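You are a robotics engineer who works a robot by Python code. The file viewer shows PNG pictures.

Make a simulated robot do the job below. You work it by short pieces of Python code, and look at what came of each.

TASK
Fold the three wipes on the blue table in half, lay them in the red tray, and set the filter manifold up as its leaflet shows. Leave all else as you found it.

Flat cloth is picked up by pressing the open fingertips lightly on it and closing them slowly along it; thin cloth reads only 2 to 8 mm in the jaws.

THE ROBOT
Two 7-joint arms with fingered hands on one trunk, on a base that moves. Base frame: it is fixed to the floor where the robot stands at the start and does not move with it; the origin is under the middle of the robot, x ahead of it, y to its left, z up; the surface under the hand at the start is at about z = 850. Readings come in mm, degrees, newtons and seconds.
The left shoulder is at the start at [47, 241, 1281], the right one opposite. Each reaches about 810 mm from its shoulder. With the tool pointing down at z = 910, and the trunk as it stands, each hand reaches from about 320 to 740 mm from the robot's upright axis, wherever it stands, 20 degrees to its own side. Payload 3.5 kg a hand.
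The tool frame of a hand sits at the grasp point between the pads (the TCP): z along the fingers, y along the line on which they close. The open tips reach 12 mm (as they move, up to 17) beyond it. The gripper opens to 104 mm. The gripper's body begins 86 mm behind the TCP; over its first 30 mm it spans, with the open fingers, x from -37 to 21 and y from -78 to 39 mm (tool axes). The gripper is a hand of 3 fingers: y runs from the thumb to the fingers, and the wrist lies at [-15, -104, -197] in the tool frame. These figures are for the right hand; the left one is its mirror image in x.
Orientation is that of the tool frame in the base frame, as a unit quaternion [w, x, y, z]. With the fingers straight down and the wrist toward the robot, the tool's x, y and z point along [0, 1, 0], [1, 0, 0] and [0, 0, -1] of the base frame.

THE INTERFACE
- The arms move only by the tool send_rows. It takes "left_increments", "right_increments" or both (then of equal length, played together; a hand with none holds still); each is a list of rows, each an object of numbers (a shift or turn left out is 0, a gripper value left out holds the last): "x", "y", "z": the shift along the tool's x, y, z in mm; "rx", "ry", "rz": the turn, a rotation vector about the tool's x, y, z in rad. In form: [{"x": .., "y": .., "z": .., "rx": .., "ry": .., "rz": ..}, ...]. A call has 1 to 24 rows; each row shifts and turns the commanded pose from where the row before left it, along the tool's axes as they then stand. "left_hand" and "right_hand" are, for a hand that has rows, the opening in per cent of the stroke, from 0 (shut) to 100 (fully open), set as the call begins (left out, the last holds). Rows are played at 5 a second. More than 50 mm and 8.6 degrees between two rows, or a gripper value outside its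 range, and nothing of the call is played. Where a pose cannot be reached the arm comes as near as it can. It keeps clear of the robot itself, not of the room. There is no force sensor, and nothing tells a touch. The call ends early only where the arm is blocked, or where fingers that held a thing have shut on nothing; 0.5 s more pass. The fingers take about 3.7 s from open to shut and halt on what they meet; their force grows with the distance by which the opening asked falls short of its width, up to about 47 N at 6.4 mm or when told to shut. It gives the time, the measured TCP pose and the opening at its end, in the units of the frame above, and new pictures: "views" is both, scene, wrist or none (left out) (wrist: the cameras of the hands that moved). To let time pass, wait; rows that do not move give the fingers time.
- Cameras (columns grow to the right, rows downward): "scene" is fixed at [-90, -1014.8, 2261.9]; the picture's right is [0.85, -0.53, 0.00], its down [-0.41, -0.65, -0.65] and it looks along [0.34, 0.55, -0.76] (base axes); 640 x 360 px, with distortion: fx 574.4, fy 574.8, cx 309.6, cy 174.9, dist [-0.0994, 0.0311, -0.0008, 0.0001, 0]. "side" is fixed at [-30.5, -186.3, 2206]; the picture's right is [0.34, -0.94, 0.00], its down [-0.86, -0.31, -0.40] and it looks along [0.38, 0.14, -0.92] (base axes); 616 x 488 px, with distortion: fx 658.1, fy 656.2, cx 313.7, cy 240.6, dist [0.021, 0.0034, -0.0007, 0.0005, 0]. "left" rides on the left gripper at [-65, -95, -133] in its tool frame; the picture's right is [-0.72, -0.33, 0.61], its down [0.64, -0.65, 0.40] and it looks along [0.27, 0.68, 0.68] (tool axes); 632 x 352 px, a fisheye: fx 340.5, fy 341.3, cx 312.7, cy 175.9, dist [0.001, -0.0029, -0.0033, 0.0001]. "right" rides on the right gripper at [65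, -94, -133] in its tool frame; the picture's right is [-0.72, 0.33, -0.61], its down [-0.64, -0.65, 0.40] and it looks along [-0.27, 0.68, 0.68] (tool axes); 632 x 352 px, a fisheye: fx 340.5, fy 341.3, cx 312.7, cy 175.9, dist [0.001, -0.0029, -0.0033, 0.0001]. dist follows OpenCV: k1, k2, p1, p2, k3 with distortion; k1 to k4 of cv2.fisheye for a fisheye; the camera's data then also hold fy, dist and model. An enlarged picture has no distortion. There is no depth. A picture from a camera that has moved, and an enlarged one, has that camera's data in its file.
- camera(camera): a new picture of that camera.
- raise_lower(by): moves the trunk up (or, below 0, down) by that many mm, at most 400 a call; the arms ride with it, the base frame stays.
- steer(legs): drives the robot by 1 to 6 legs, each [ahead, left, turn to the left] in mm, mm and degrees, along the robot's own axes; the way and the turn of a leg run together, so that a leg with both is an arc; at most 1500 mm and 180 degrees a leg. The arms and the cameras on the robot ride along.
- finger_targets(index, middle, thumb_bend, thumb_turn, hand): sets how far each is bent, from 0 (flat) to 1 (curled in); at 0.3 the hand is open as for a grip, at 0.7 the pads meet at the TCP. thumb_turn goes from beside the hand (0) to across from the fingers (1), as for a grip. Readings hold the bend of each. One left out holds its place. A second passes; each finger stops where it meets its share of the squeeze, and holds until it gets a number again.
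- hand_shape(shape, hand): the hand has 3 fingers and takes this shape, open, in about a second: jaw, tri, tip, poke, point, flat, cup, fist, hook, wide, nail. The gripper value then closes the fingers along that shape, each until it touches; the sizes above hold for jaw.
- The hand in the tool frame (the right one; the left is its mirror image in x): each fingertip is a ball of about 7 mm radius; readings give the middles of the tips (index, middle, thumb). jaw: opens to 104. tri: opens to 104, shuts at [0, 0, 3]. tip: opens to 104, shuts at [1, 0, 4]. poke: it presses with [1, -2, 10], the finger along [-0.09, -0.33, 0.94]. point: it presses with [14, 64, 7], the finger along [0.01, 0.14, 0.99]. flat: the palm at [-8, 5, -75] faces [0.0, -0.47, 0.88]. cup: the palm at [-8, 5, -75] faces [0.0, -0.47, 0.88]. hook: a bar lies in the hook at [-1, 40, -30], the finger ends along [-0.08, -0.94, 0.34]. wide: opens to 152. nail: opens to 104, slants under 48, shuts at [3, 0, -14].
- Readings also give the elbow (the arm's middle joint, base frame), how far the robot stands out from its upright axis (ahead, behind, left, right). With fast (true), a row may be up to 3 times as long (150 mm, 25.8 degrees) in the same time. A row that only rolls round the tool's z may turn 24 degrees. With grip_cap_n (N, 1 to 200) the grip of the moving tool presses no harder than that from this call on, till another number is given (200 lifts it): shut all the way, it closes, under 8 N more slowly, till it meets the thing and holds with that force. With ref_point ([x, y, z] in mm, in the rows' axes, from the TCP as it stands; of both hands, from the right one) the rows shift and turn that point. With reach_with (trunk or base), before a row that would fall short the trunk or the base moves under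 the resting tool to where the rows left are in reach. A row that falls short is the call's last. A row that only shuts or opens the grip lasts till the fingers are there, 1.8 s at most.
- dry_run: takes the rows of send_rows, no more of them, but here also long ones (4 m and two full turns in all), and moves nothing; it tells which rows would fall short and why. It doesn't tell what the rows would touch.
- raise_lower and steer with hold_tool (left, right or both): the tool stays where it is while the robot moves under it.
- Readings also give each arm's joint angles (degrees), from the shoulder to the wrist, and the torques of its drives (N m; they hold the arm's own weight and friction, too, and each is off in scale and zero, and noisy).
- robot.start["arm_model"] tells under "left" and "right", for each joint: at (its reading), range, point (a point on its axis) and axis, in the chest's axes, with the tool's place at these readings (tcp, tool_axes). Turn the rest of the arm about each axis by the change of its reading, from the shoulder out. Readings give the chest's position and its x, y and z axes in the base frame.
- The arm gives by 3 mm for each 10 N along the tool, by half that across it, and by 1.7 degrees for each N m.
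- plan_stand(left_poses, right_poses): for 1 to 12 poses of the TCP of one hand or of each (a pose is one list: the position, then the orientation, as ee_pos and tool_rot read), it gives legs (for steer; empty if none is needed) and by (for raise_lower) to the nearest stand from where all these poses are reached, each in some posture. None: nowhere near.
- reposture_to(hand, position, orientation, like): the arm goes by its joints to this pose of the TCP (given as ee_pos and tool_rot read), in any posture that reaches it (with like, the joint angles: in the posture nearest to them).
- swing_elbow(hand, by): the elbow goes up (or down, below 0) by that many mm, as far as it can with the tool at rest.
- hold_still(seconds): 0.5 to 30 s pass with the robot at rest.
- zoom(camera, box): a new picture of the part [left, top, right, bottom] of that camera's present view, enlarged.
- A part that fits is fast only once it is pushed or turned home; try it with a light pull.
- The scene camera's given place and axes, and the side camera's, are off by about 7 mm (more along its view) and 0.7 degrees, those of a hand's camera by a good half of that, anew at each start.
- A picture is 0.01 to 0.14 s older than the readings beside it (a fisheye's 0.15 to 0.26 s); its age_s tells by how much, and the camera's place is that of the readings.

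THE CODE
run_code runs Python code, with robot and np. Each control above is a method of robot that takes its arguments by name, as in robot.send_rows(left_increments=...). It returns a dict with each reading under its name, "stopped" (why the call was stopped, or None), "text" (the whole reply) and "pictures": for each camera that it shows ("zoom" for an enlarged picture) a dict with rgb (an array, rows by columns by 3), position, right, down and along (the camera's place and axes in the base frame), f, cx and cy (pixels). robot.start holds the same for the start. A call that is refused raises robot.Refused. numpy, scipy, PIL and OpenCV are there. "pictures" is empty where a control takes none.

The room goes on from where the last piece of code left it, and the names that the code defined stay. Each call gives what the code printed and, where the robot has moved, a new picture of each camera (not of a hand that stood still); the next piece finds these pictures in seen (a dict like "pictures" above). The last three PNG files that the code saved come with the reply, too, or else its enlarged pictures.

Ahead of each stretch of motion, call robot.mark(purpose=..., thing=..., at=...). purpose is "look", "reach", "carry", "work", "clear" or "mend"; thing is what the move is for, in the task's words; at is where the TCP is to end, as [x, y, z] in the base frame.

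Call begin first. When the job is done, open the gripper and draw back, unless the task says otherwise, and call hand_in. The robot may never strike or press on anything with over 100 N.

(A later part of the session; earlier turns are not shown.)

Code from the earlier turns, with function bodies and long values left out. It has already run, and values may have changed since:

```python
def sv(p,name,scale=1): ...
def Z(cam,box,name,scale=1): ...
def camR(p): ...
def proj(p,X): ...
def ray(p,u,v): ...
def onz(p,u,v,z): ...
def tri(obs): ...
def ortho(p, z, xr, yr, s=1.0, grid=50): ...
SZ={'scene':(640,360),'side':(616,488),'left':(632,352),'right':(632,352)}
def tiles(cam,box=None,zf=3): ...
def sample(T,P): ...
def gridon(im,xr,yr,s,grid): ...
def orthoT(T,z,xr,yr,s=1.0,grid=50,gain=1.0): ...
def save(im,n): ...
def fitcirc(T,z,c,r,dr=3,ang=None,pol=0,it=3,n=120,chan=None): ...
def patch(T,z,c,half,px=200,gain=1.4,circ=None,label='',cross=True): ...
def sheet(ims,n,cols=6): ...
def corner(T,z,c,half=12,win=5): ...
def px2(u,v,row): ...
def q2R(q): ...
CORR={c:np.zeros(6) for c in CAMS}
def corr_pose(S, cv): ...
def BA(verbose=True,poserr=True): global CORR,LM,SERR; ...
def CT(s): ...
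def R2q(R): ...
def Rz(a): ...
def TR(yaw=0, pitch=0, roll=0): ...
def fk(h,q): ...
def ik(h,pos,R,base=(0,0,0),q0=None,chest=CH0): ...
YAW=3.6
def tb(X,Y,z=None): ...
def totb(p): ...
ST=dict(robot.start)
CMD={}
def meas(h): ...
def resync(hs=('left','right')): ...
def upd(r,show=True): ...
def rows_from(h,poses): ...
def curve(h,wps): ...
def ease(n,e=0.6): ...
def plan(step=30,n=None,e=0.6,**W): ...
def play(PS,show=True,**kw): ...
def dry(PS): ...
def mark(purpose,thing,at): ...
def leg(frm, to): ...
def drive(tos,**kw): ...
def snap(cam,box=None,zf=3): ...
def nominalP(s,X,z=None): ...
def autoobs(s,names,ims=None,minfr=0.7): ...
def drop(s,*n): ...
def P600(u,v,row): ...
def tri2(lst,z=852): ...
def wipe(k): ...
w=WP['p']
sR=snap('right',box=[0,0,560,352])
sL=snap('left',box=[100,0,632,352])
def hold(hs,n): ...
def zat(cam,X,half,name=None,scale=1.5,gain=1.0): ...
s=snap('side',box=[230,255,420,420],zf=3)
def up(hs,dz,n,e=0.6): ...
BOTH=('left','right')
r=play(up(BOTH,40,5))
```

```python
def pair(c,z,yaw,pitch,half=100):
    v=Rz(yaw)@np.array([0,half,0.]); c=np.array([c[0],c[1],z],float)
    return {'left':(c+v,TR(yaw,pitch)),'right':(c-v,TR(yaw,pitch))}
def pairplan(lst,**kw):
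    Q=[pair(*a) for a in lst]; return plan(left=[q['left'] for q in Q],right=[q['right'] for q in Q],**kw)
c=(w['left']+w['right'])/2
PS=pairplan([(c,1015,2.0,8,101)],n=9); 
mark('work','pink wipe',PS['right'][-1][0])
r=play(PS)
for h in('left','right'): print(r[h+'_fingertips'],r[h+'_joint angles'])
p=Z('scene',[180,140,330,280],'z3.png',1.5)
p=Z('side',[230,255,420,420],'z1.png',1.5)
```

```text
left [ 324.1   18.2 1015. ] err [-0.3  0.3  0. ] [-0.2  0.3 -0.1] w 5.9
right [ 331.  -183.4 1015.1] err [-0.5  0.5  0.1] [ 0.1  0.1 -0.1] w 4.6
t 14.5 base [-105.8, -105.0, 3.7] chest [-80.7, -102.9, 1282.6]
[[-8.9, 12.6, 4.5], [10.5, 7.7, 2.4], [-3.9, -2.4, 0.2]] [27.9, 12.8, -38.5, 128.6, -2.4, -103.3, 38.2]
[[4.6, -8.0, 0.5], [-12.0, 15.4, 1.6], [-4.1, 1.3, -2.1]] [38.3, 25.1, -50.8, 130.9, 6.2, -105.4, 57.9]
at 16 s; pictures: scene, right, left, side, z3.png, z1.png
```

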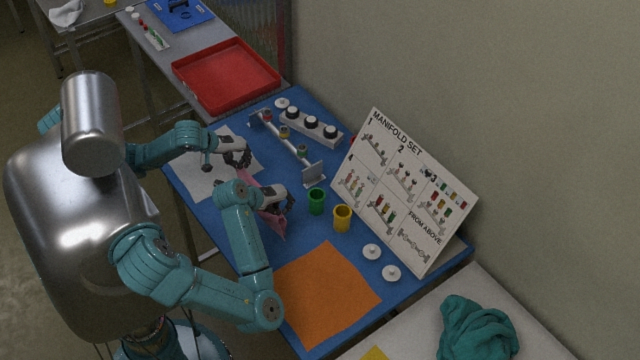

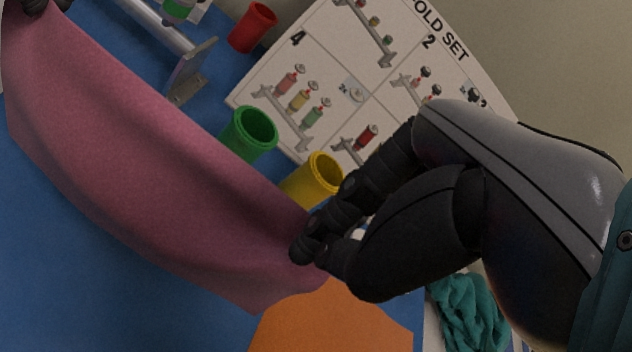

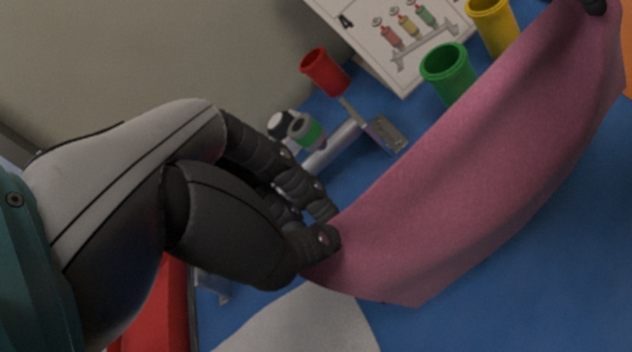

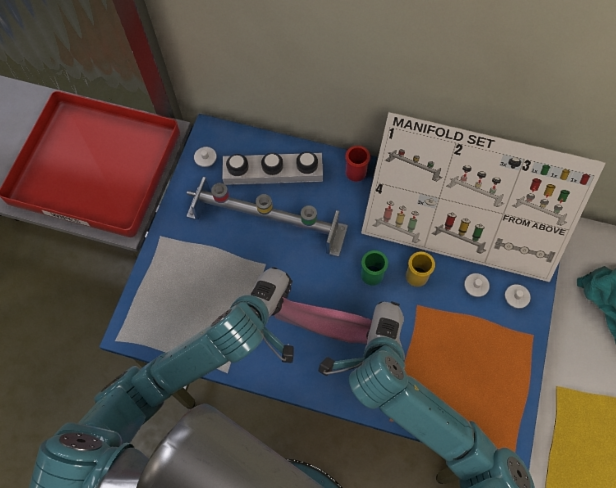

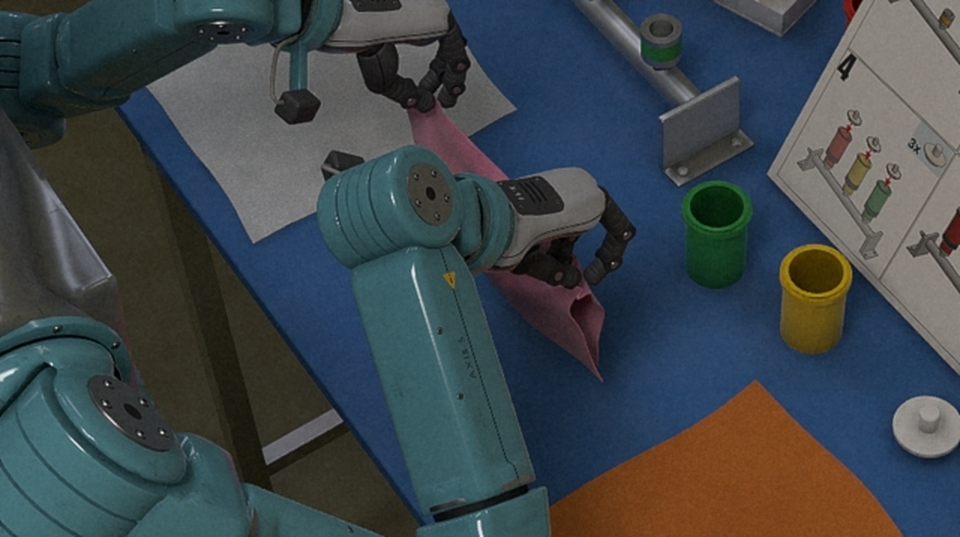

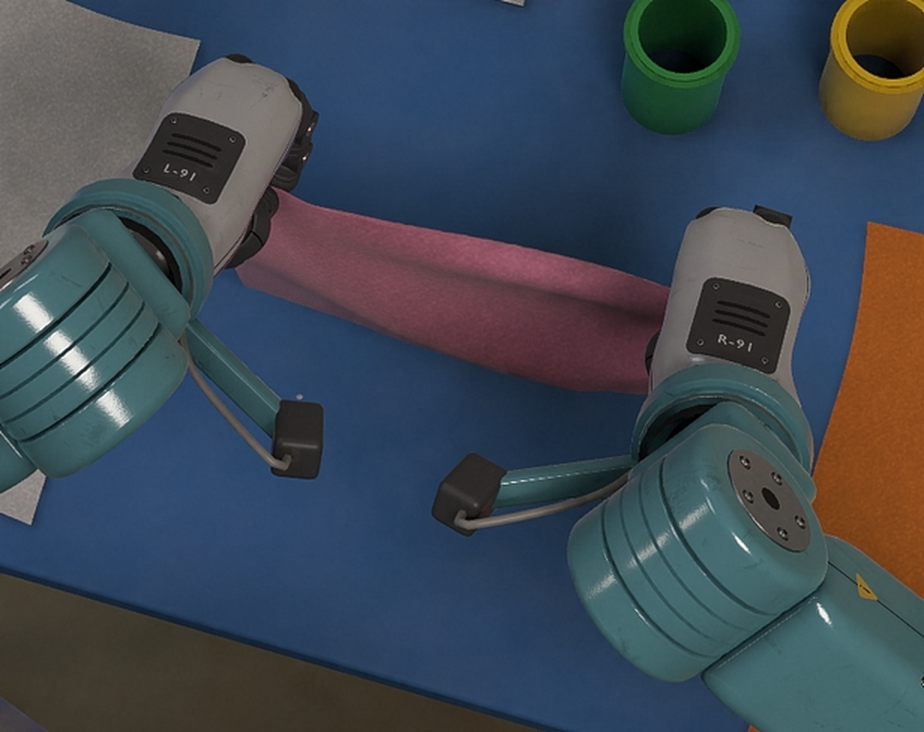

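```python
a=zat('scene',[330,-195,940],75,'z1.png',1.4,1.6)
b=zat('right',[330,-170,920],90,'z2.png',1.2,1.6)
c_=zat('left',[330,10,920],90,'z3.png',1.2,1.6)
```

```text
at 17 s; pictures: z1.png, z2.png, z3.png
```

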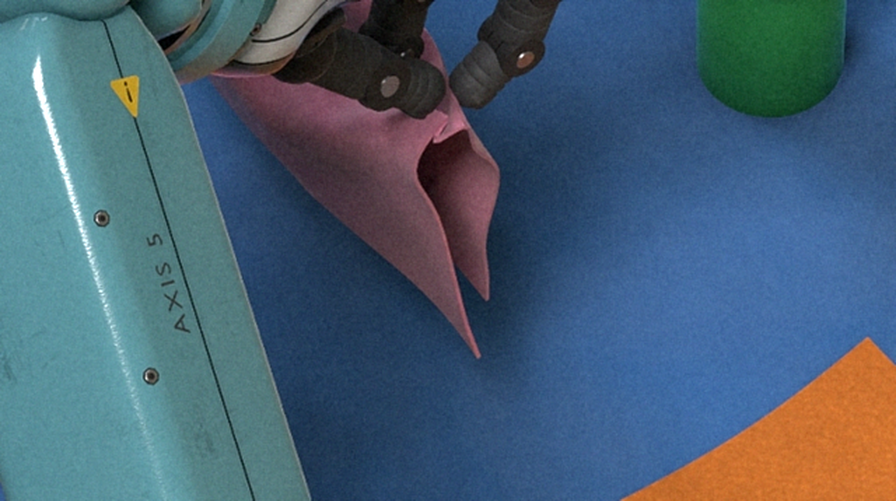

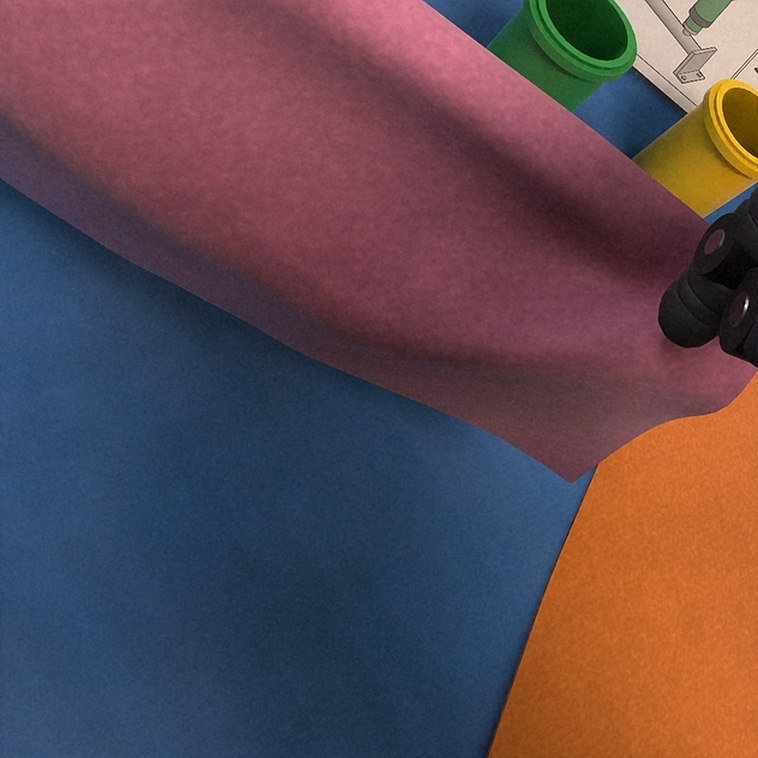

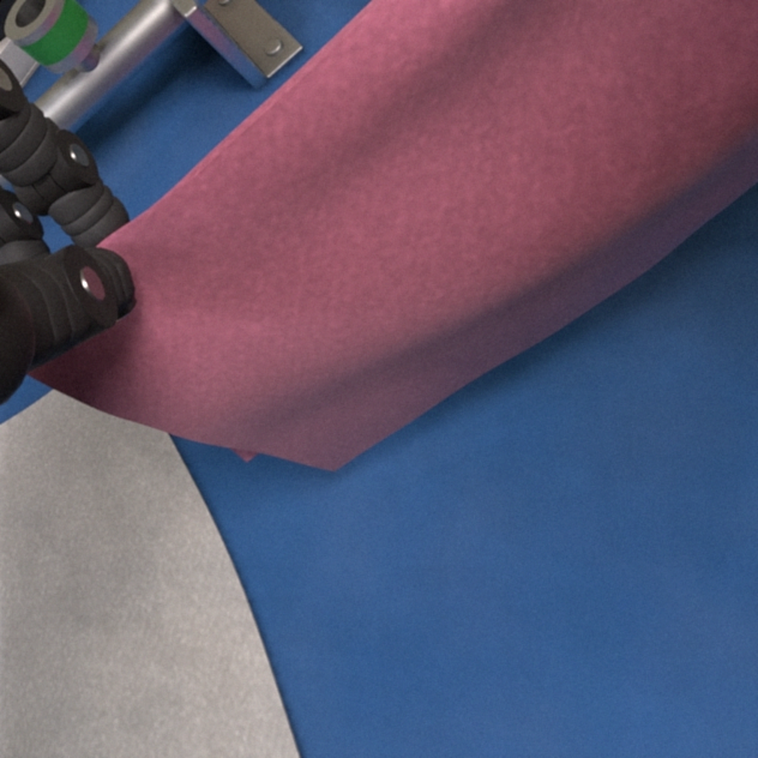

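```python
def cp(t,cam):
    S=dict(T=[t],cam=cam,tcp=meas(cam) if cam in BOTH else None); p,R=corr_pose(S,CORR[cam])
    return dict(t,position=p,right=R@t['right'],down=R@t['down'],along=R@t['along'])
A,B,C=cp(a,'scene'),cp(b,'right'),cp(c_,'left')
Xn,res=tri([(A,478/1.4,358/1.4),(B,571/1.2,482/1.2)]); print('right near corner',Xn,res)
for z in(890,900,910,920): print(z,'far R',np.round(onz(A,487/1.4,300/1.4,z)))
for z in(870,880,890,900,910): print(z,'near L',np.round(onz(C,335/1.2,470/1.2,z)),'far L',np.round(onz(C,247/1.2,462/1.2,z)))
sd=zat('side',[325,-80,940],140,'z1.png',1.6,1.4); 
e=zat('right',[325,20,930],90,'z2.png',1.2,1.6); f_=zat('left',[325,-190,930],90,'z3.png',1.2,1.6)
```

```text
right near corner [ 334.28677345 -218.03038702  910.66873543] [np.float64(0.3953345851247331), np.float64(0.3953345851248494)]
890 far R [ 354. -189.  890.]
900 far R [ 350. -195.  900.]
910 far R [ 347. -201.  910.]
920 far R [ 344. -207.  920.]
870 near L [329.  32. 870.] far L [347.  59. 870.]
880 near L [325.  29. 880.] far L [342.  55. 880.]
890 near L [321.  25. 890.] far L [337.  51. 890.]
900 near L [316.  22. 900.] far L [332.  47. 900.]
910 near L [312.  19. 910.] far L [327.  42. 910.]
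at 17 s; pictures: z1.png, z2.png, z3.png
```

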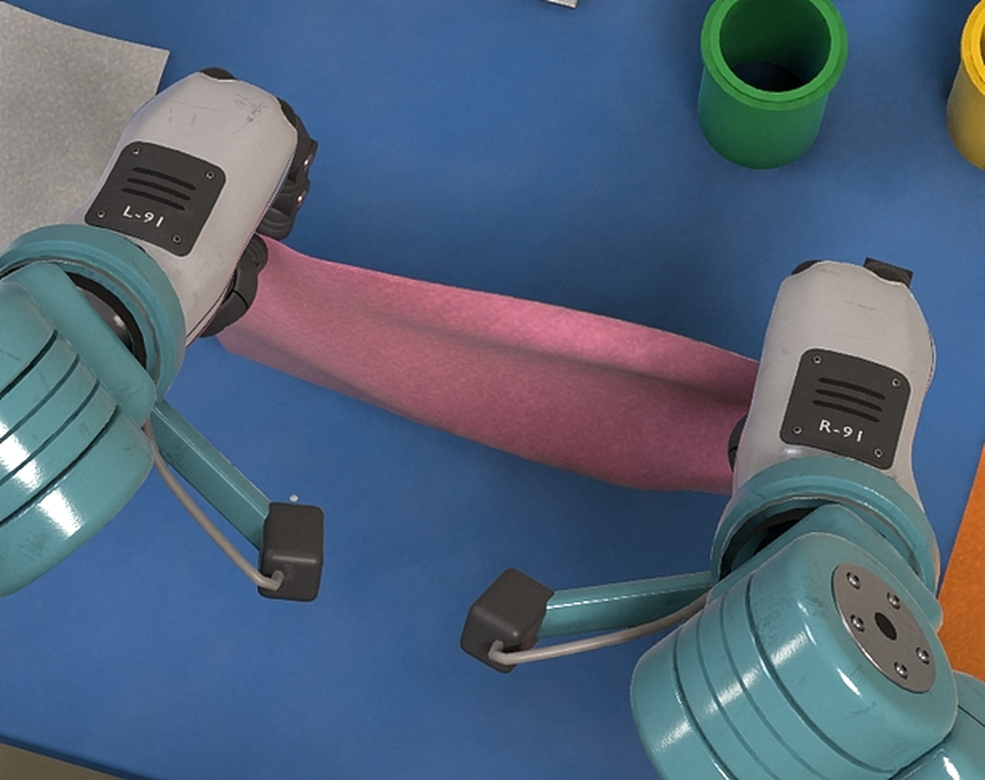

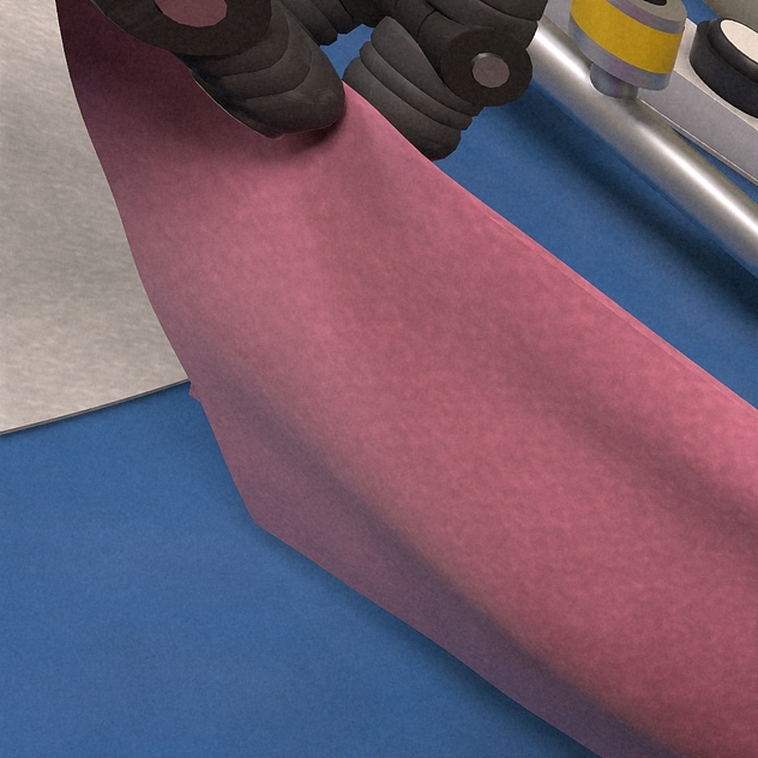

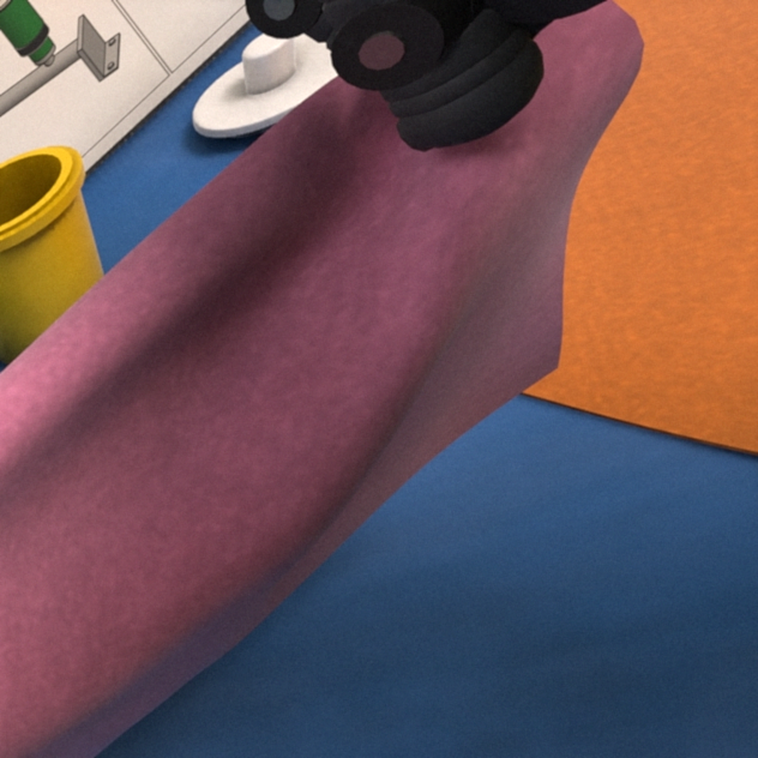

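```python
E=cp(e,'right')
print('near L',tri([(C,335/1.2,470/1.2),(E,256/1.2,521/1.2)]))
print('far L',tri([(C,247/1.2,462/1.2),(E,189/1.2,395/1.2)]))
print('near R',tri([(cp(f_,'left'),558/1.2,368/1.2),(B,571/1.2,482/1.2)]))
Zs=Z('side',[90,340,330,488],'z1.png',1.6)
Zc=Z('scene',[60,60,260,260],'z2.png',1.6)
```

```text
near L (array([330.73639367,  32.65382369, 866.95272172]), [np.float64(0.0047075937622238825), np.float64(0.004707593762183233)])
far L (array([330.08976168,  44.96741257, 903.88002998]), [np.float64(0.2123649827515992), np.float64(0.21236498275161156)])
near R (array([ 339.75386275, -222.31277105,  900.92377249]), [np.float64(0.04729354602813653), np.float64(0.04729354602805873)])
at 17 s; pictures: z1.png, z2.png
```

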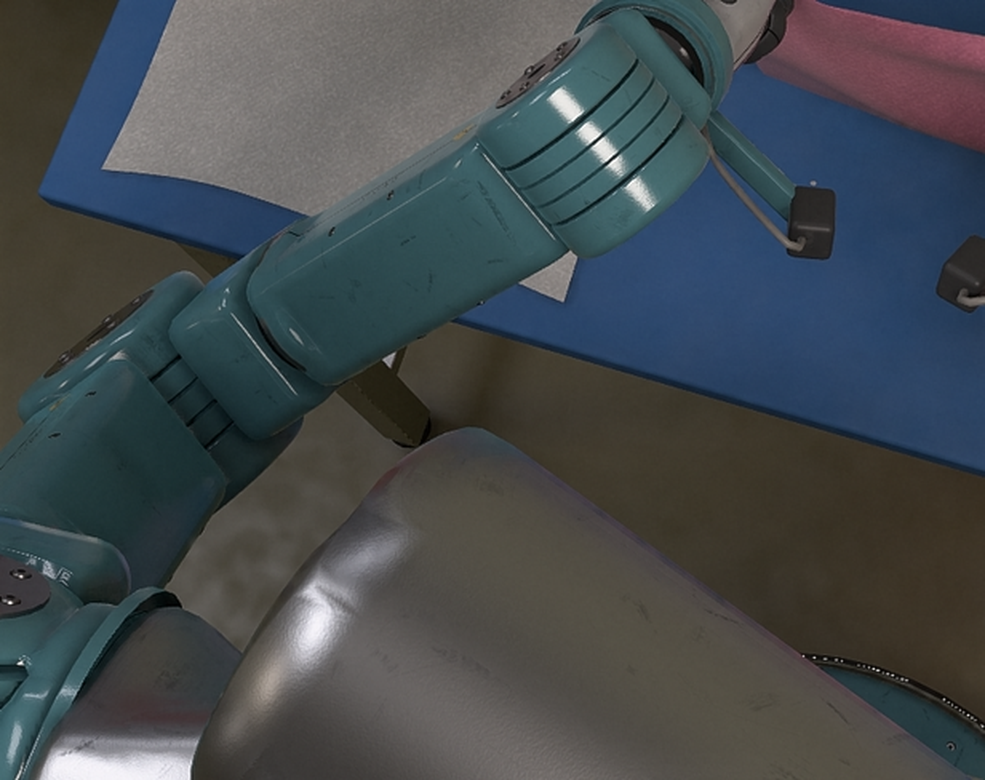

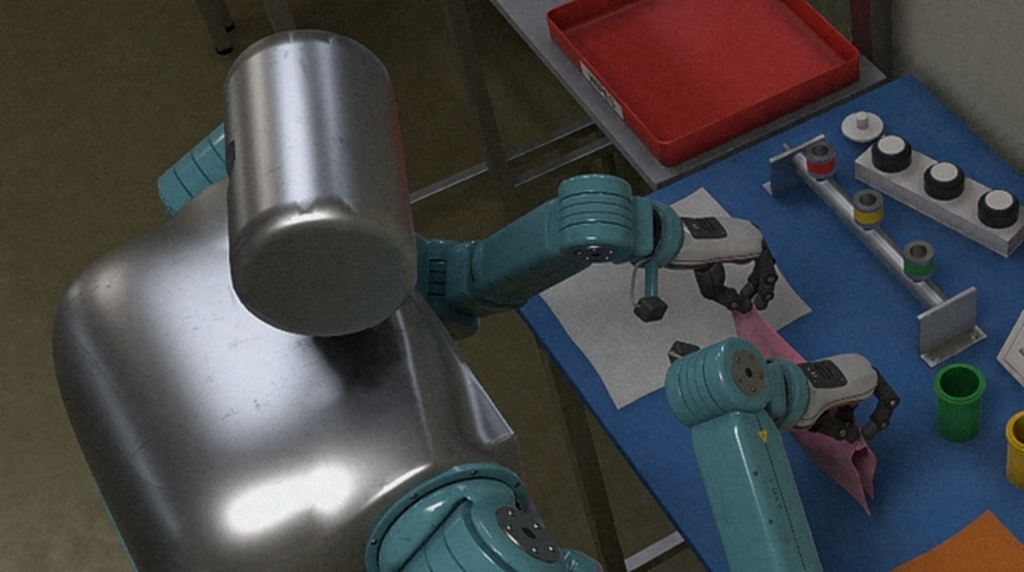

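```python
def basepose():
    cR=np.array(ST['chest axes']); hd=np.degrees(np.arctan2(-cR[1][0],cR[1][1])); b=ST['robot x, y, heading']
    return (b[0],b[1],hd)
mark('carry','pink wipe',tb(685,441,1050))
PS=pairplan([(c+[8,0],1052,3.6,14,101)],n=3); r=play(PS)
r=drive([(*tb(-95,380),YAW),(*tb(0,545),YAW)])
print(r['text'][:200])
```

```text
left [ 330.1   18.2 1052.4] err [0.5 0.4 0.4] [-0.2  0.2 -0.3] w 5.3
right [ 342.6 -183.  1052.3] err [0.3 0.8 0.3] [ 0.1  0.  -0.2] w 4.6
t 17.6 base [-105.8, -104.9, 3.7] chest [-80.5, -102.7, 1282.6]
left [ 391.2  678.7 1052.3] err [0. 0. 0.] [0. 0. 0.] w 5.3
right [ 406.5  477.5 1052.1] err [0. 0. 0.] [0. 0. 0.] w 4.6
t 22.4 base [-43.5, 551.4, 4.9] chest [-17.4, 552.3, 1282.6]
time: 22.4
left_ee_pos: [391.2, 678.7, 1052.3]
left_tool_rot: [0.082, 0.673, 0.73, 0.09]
left_gripper_width: 5.3
left_shape: jaw
left_bend: [0.65, 0.7, 0.69, 1.0]
left_fingertips: [[-8.9, 12.6, 4.5],
at 23 s; pictures: scene, right, left, side
```

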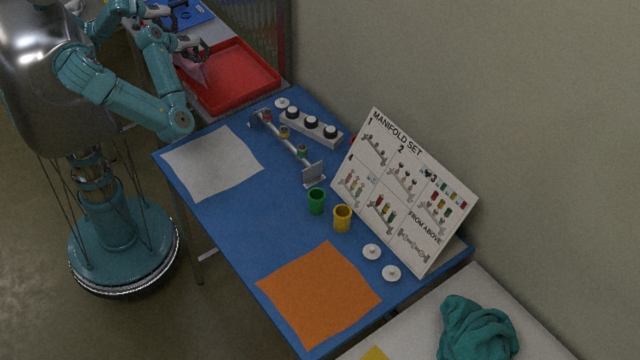

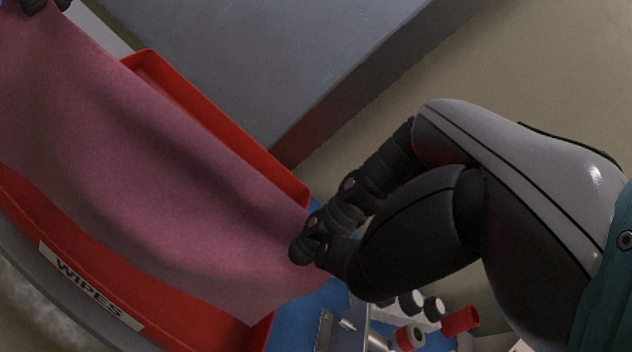

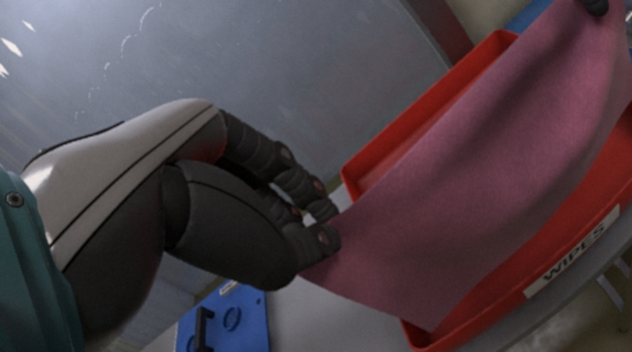

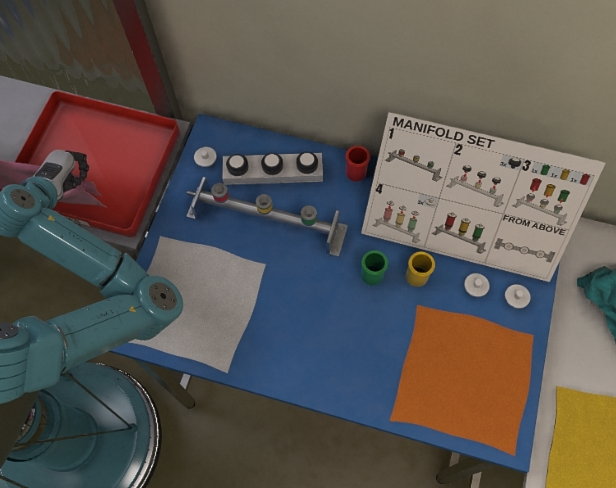

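```python
YT=541
PS=pairplan([(tb(560,YT),1048,YAW,14,101),(tb(660,YT),1025,YAW,14,101),(tb(675,YT),1008,YAW,14,101)],step=20)
dry(PS)
mark('carry','pink wipe',PS['right'][-1][0])
r=play(PS)
for h in BOTH: print(r[h+'_joint angles'])
a=zat('scene',tb(640,535,930),150,'z1.png',1.5,1.6); b=zat('side',tb(640,535,930),190,'z2.png',1.4,1.4)
```

```text
every row is in reach
left fingertips at the last pose, as now bent (base frame): [[648.0, 675.0, 1007.0], [640.0, 694.0, 1007.0], [632.0, 679.0, 1007.0]]
right fingertips at the last pose, as now bent (base frame): [[638.0, 486.0, 1006.0], [662.0, 472.0, 1010.0], [647.0, 478.0, 1011.0]]
left [ 633.2  683.4 1007.8] err [-0.2  0.3 -0.2] [-0.1 -0.1 -0.1] w 5.3
right [ 646.3  482.1 1007.6] err [ 0.3  0.6 -0.4] [ 0.   0.2 -0. ] w 5.0
t 27.4 base [-43.4, 551.7, 4.9] chest [-17.2, 553.0, 1282.7]
[58.8, 4.4, -42.5, 64.1, 7.0, -63.2, 38.6]
[58.6, 12.4, -45.2, 69.7, 11.8, -64.4, 40.9]
at 28 s; pictures: scene, right, left, side, z1.png, z2.png
```

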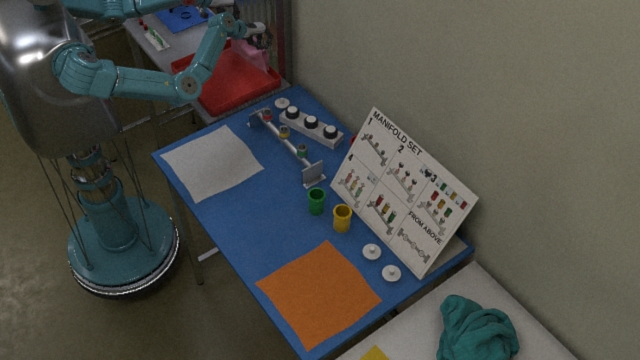

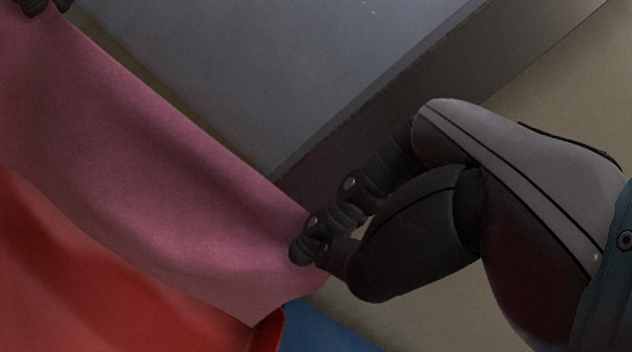

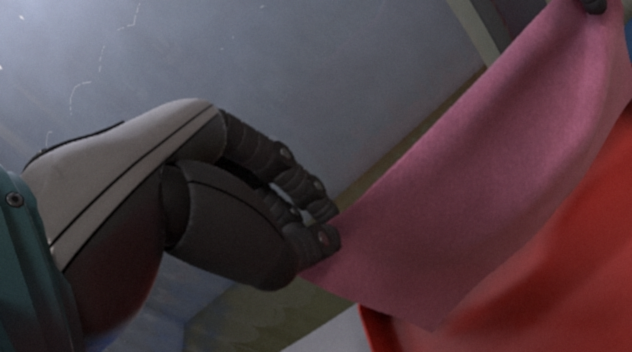

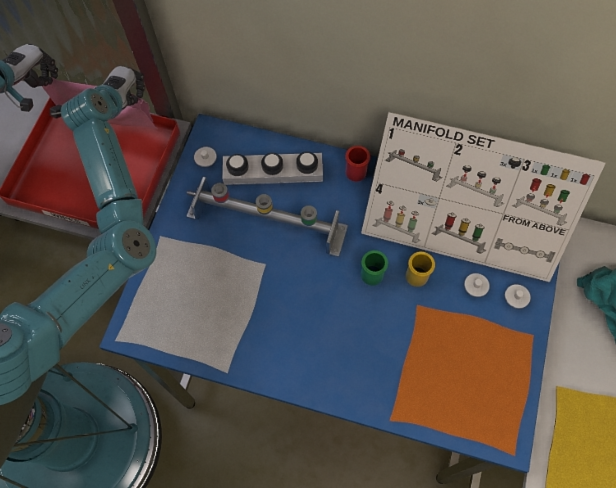

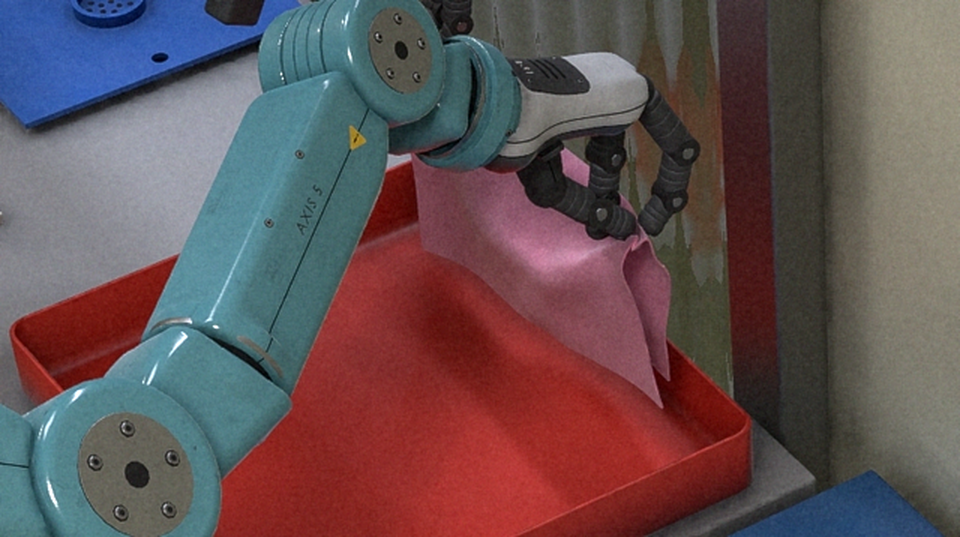

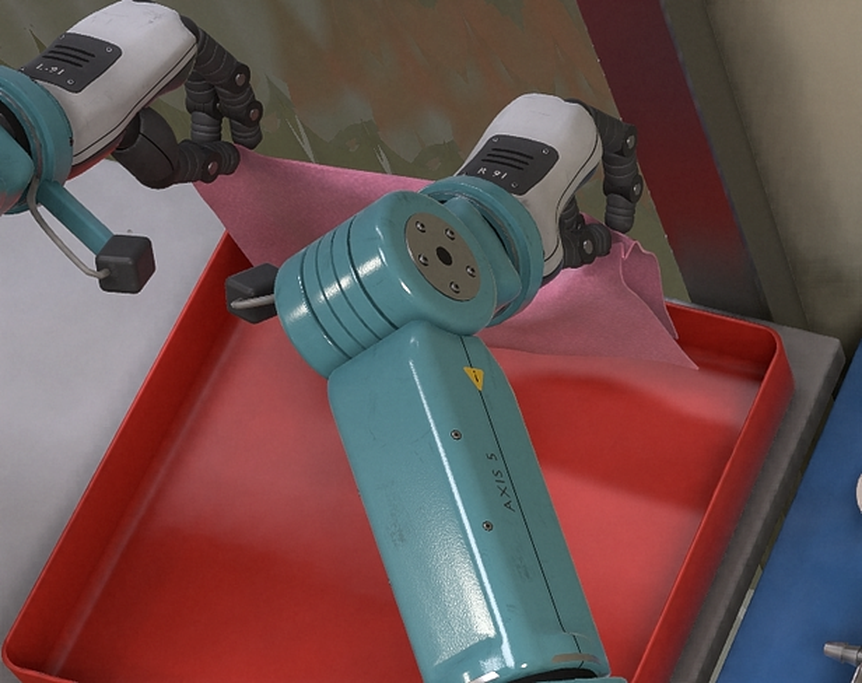

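```python
def lr(lst,half=101,**kw):
    # items: XL, XR, zL, zR, pitch  (table frame)
    return plan(left=[(tb(a[0],YT+half,a[2]),TR(YAW,a[4])) for a in lst],right=[(tb(a[1],YT-half,a[3]),TR(YAW,a[4])) for a in lst],**kw)
PS=lr([(668,672,990,985,14),(672,672,966,957,14),(660,658,952,944,15)],step=9)
mark('carry','pink wipe',tb(580,440,872))
r=play(PS)
a=zat('scene',tb(660,520,890),120,'z1.png',1.5,1.6); b=zat('side',tb(650,535,890),170,'z2.png',1.4,1.4); c_=zat('left',tb(660,650,880),90,'z3.png',1.2,1.4)
```

```text
left [619.1 681.8 951.9] err [ 0.7 -0.4 -0.1] [ 0.   0.2 -0.1] w 5.3
right [629.2 480.6 944. ] err [0.1 0.2 0. ] [-0.2  0.1  0. ] w 5.0
t 30.2 base [-43.3, 551.7, 4.9] chest [-17.1, 552.9, 1282.8]
at 30 s; pictures: scene, right, left, side, z1.png, z2.png, z3.png
```

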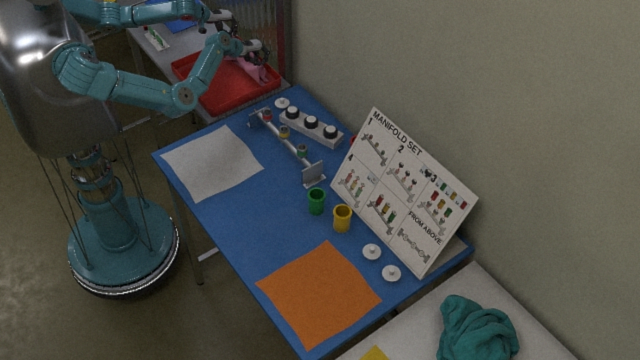

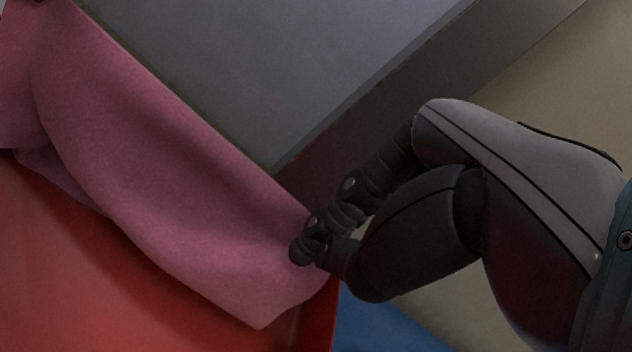

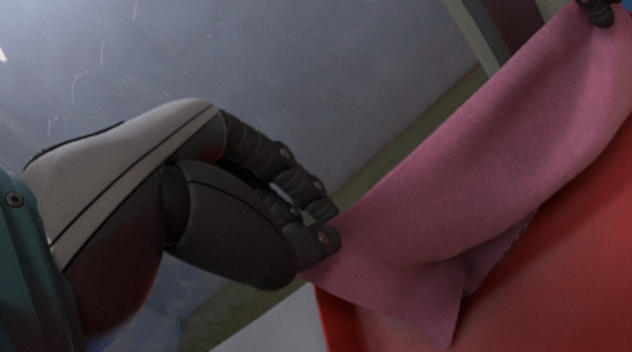

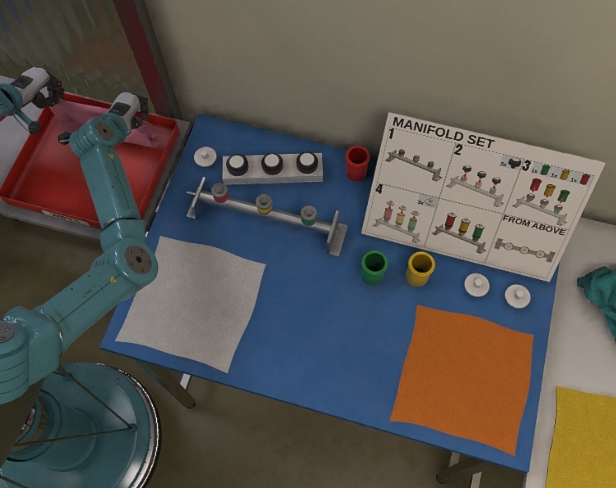

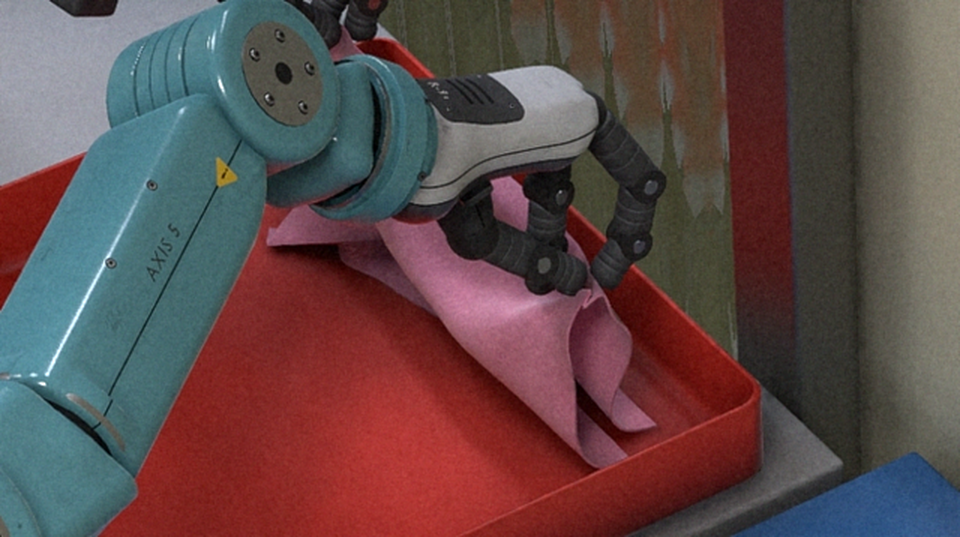

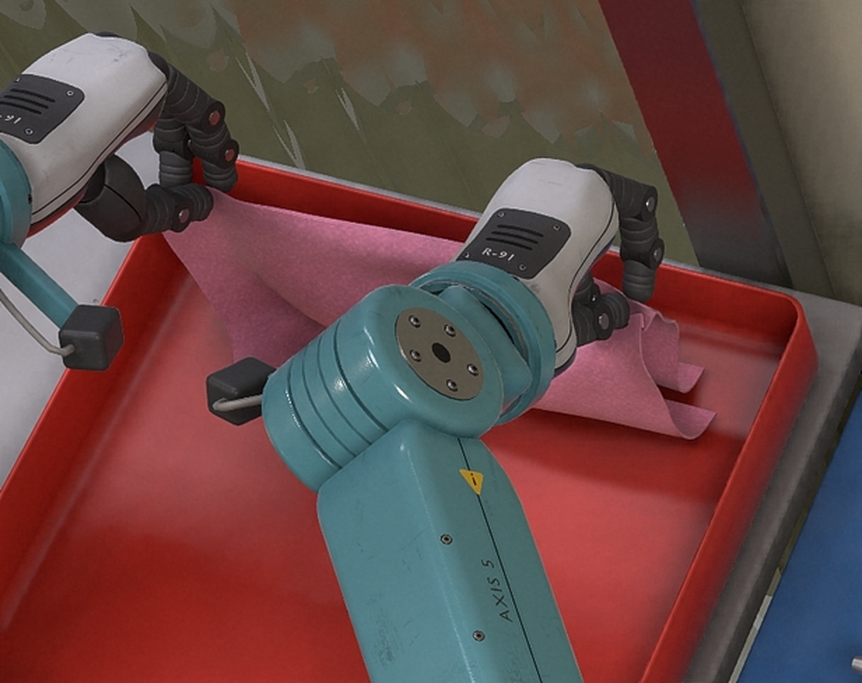

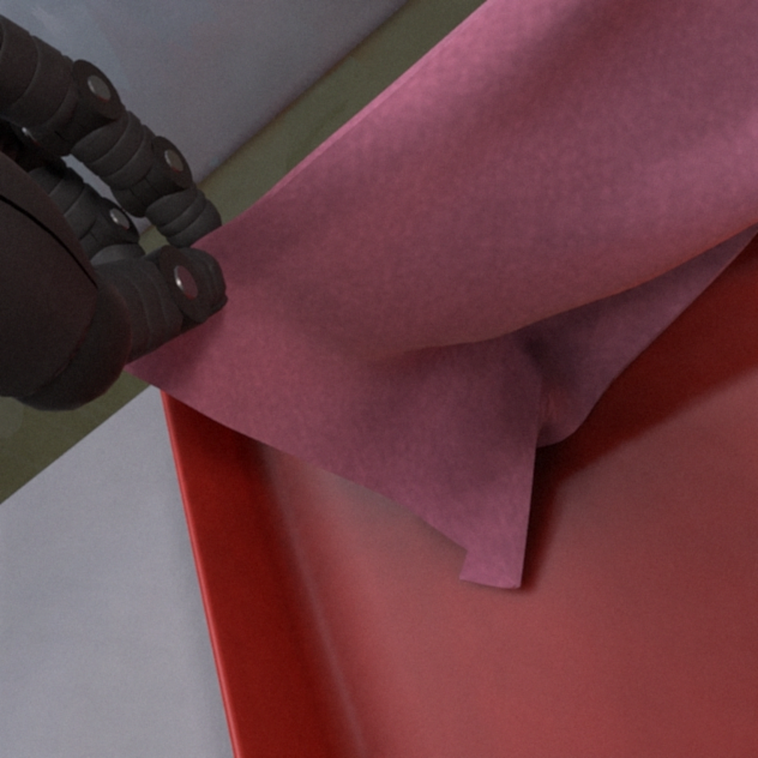

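```python
A=cp(a,'scene'); C=cp(c_,'left')
X,res=tri([(A,268/1.5,243/1.5),(C,520/1.2,588/1.2)]); print('near-left bend',totb(X),X[2],res)
for u,v in((655,426),(627,456)): print(totb(onz(A,u/1.5,v/1.5,855)))
PS=lr([(575,580,955,940,15)],step=14)
r=play(PS)
a=zat('scene',tb(610,530,890),130,'z1.png',1.5,1.6); b=zat('side',tb(620,535,890),170,'z2.png',1.4,1.4); c_=zat('left',tb(590,650,880),90,'z3.png',1.2,1.4)
```

```text
near-left bend [616.9989316  632.30661649] 854.7694730615993 [np.float64(0.5859120944922396), np.float64(0.5859120944923374)]
[692.40585392 423.40738434]
[671.51128626 413.70395533]
left [533.9 676.9 954.6] err [ 0.3  0.1 -0.4] [ 0.  0. -0.] w 5.3
right [551.8 476.  940.4] err [0.6 0.4 0.4] [-0.1  0.1  0.1] w 4.6
t 32.3 base [-43.3, 551.7, 4.9] chest [-16.9, 553.0, 1282.3]
at 32 s; pictures: scene, right, left, side, z1.png, z2.png, z3.png
```

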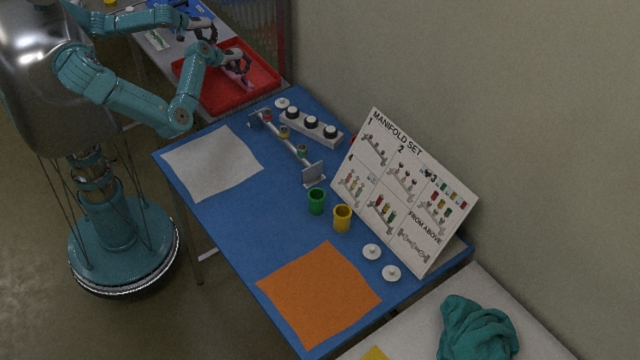

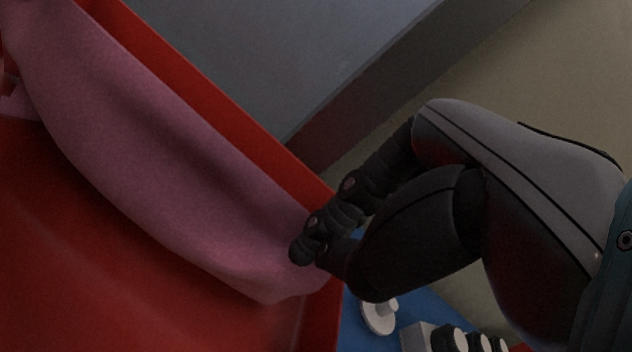

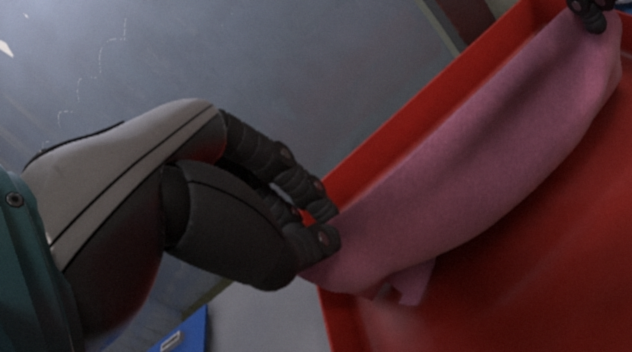

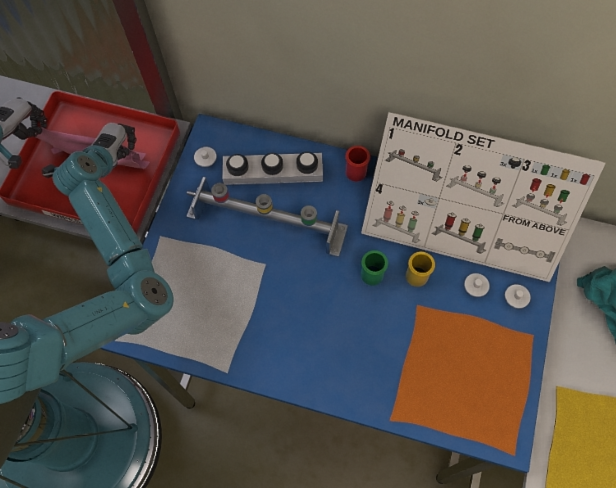

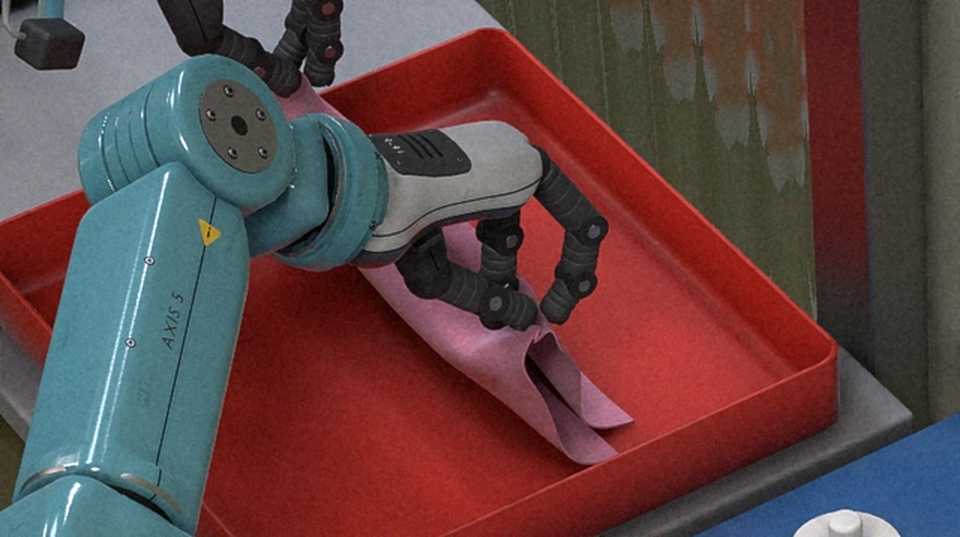

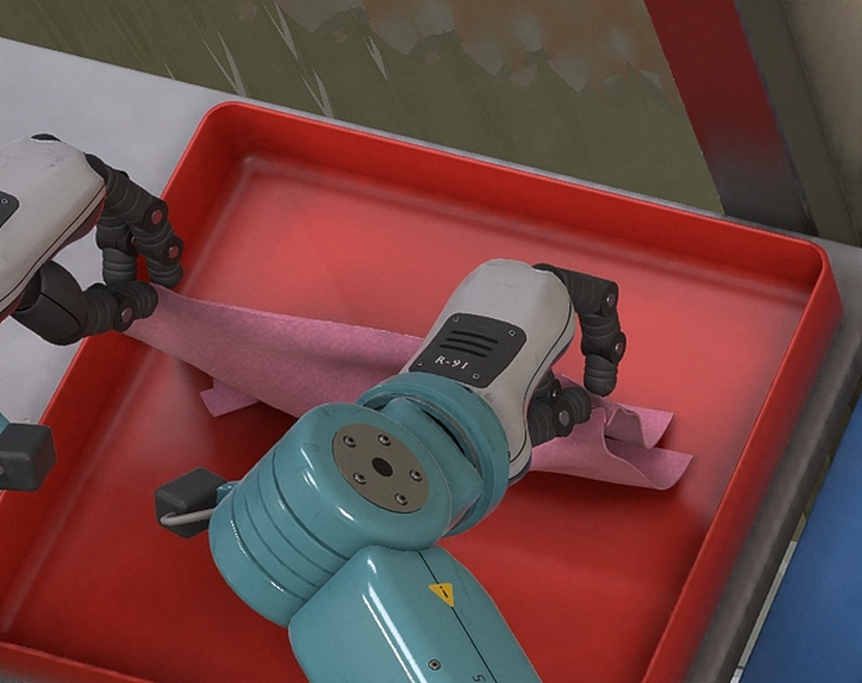

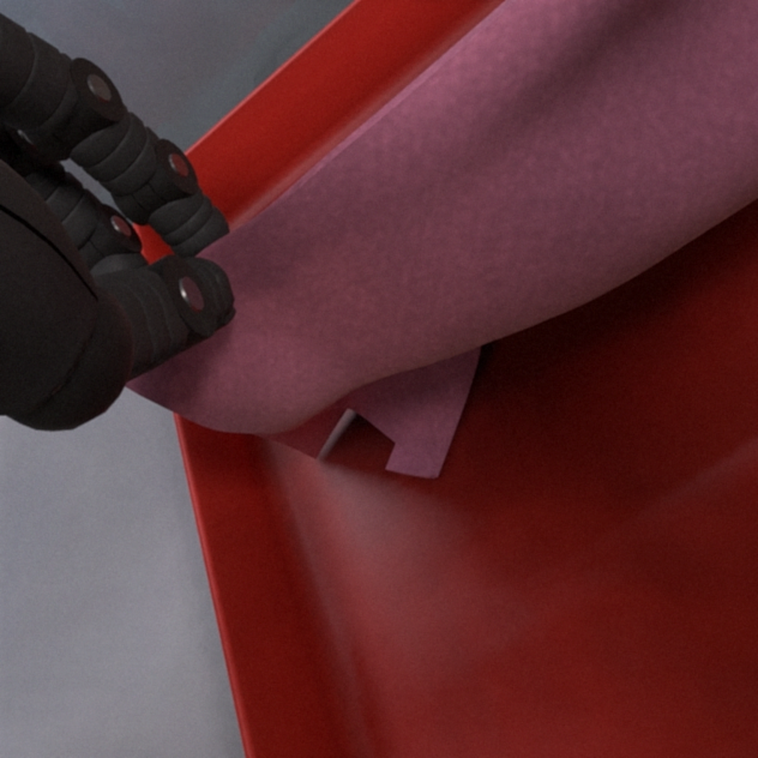

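```python
mark('mend','pink wipe',tb(390,440,1000))
PS=lr([(545,545,1030,1025,14),(470,470,1048,1045,14),(395,395,1040,1035,12),(388,388,1000,995,10)],step=22)
dry(PS); r=play(PS)
a=zat('scene',tb(420,530,930),150,'z1.png',1.5,1.6)
```

```text
every row is in reach
left fingertips at the last pose, as now bent (base frame): [[361.0, 657.0, 998.0], [354.0, 677.0, 998.0], [345.0, 661.0, 999.0]]
right fingertips at the last pose, as now bent (base frame): [[351.0, 468.0, 993.0], [376.0, 455.0, 995.0], [361.0, 460.0, 998.0]]
left [ 346.7  665.4 1000. ] err [-0.2  0.3 -0. ] [ 0.1 -0.1 -0. ] w 5.3
right [360.3 464.2 994.4] err [ 0.7  0.7 -0.6] [-0.4  0.   0.1] w 4.6
t 35.5 base [-43.3, 551.7, 4.9] chest [-17.1, 552.9, 1282.8]
at 37 s; pictures: scene, right, left, side, z1.png
```

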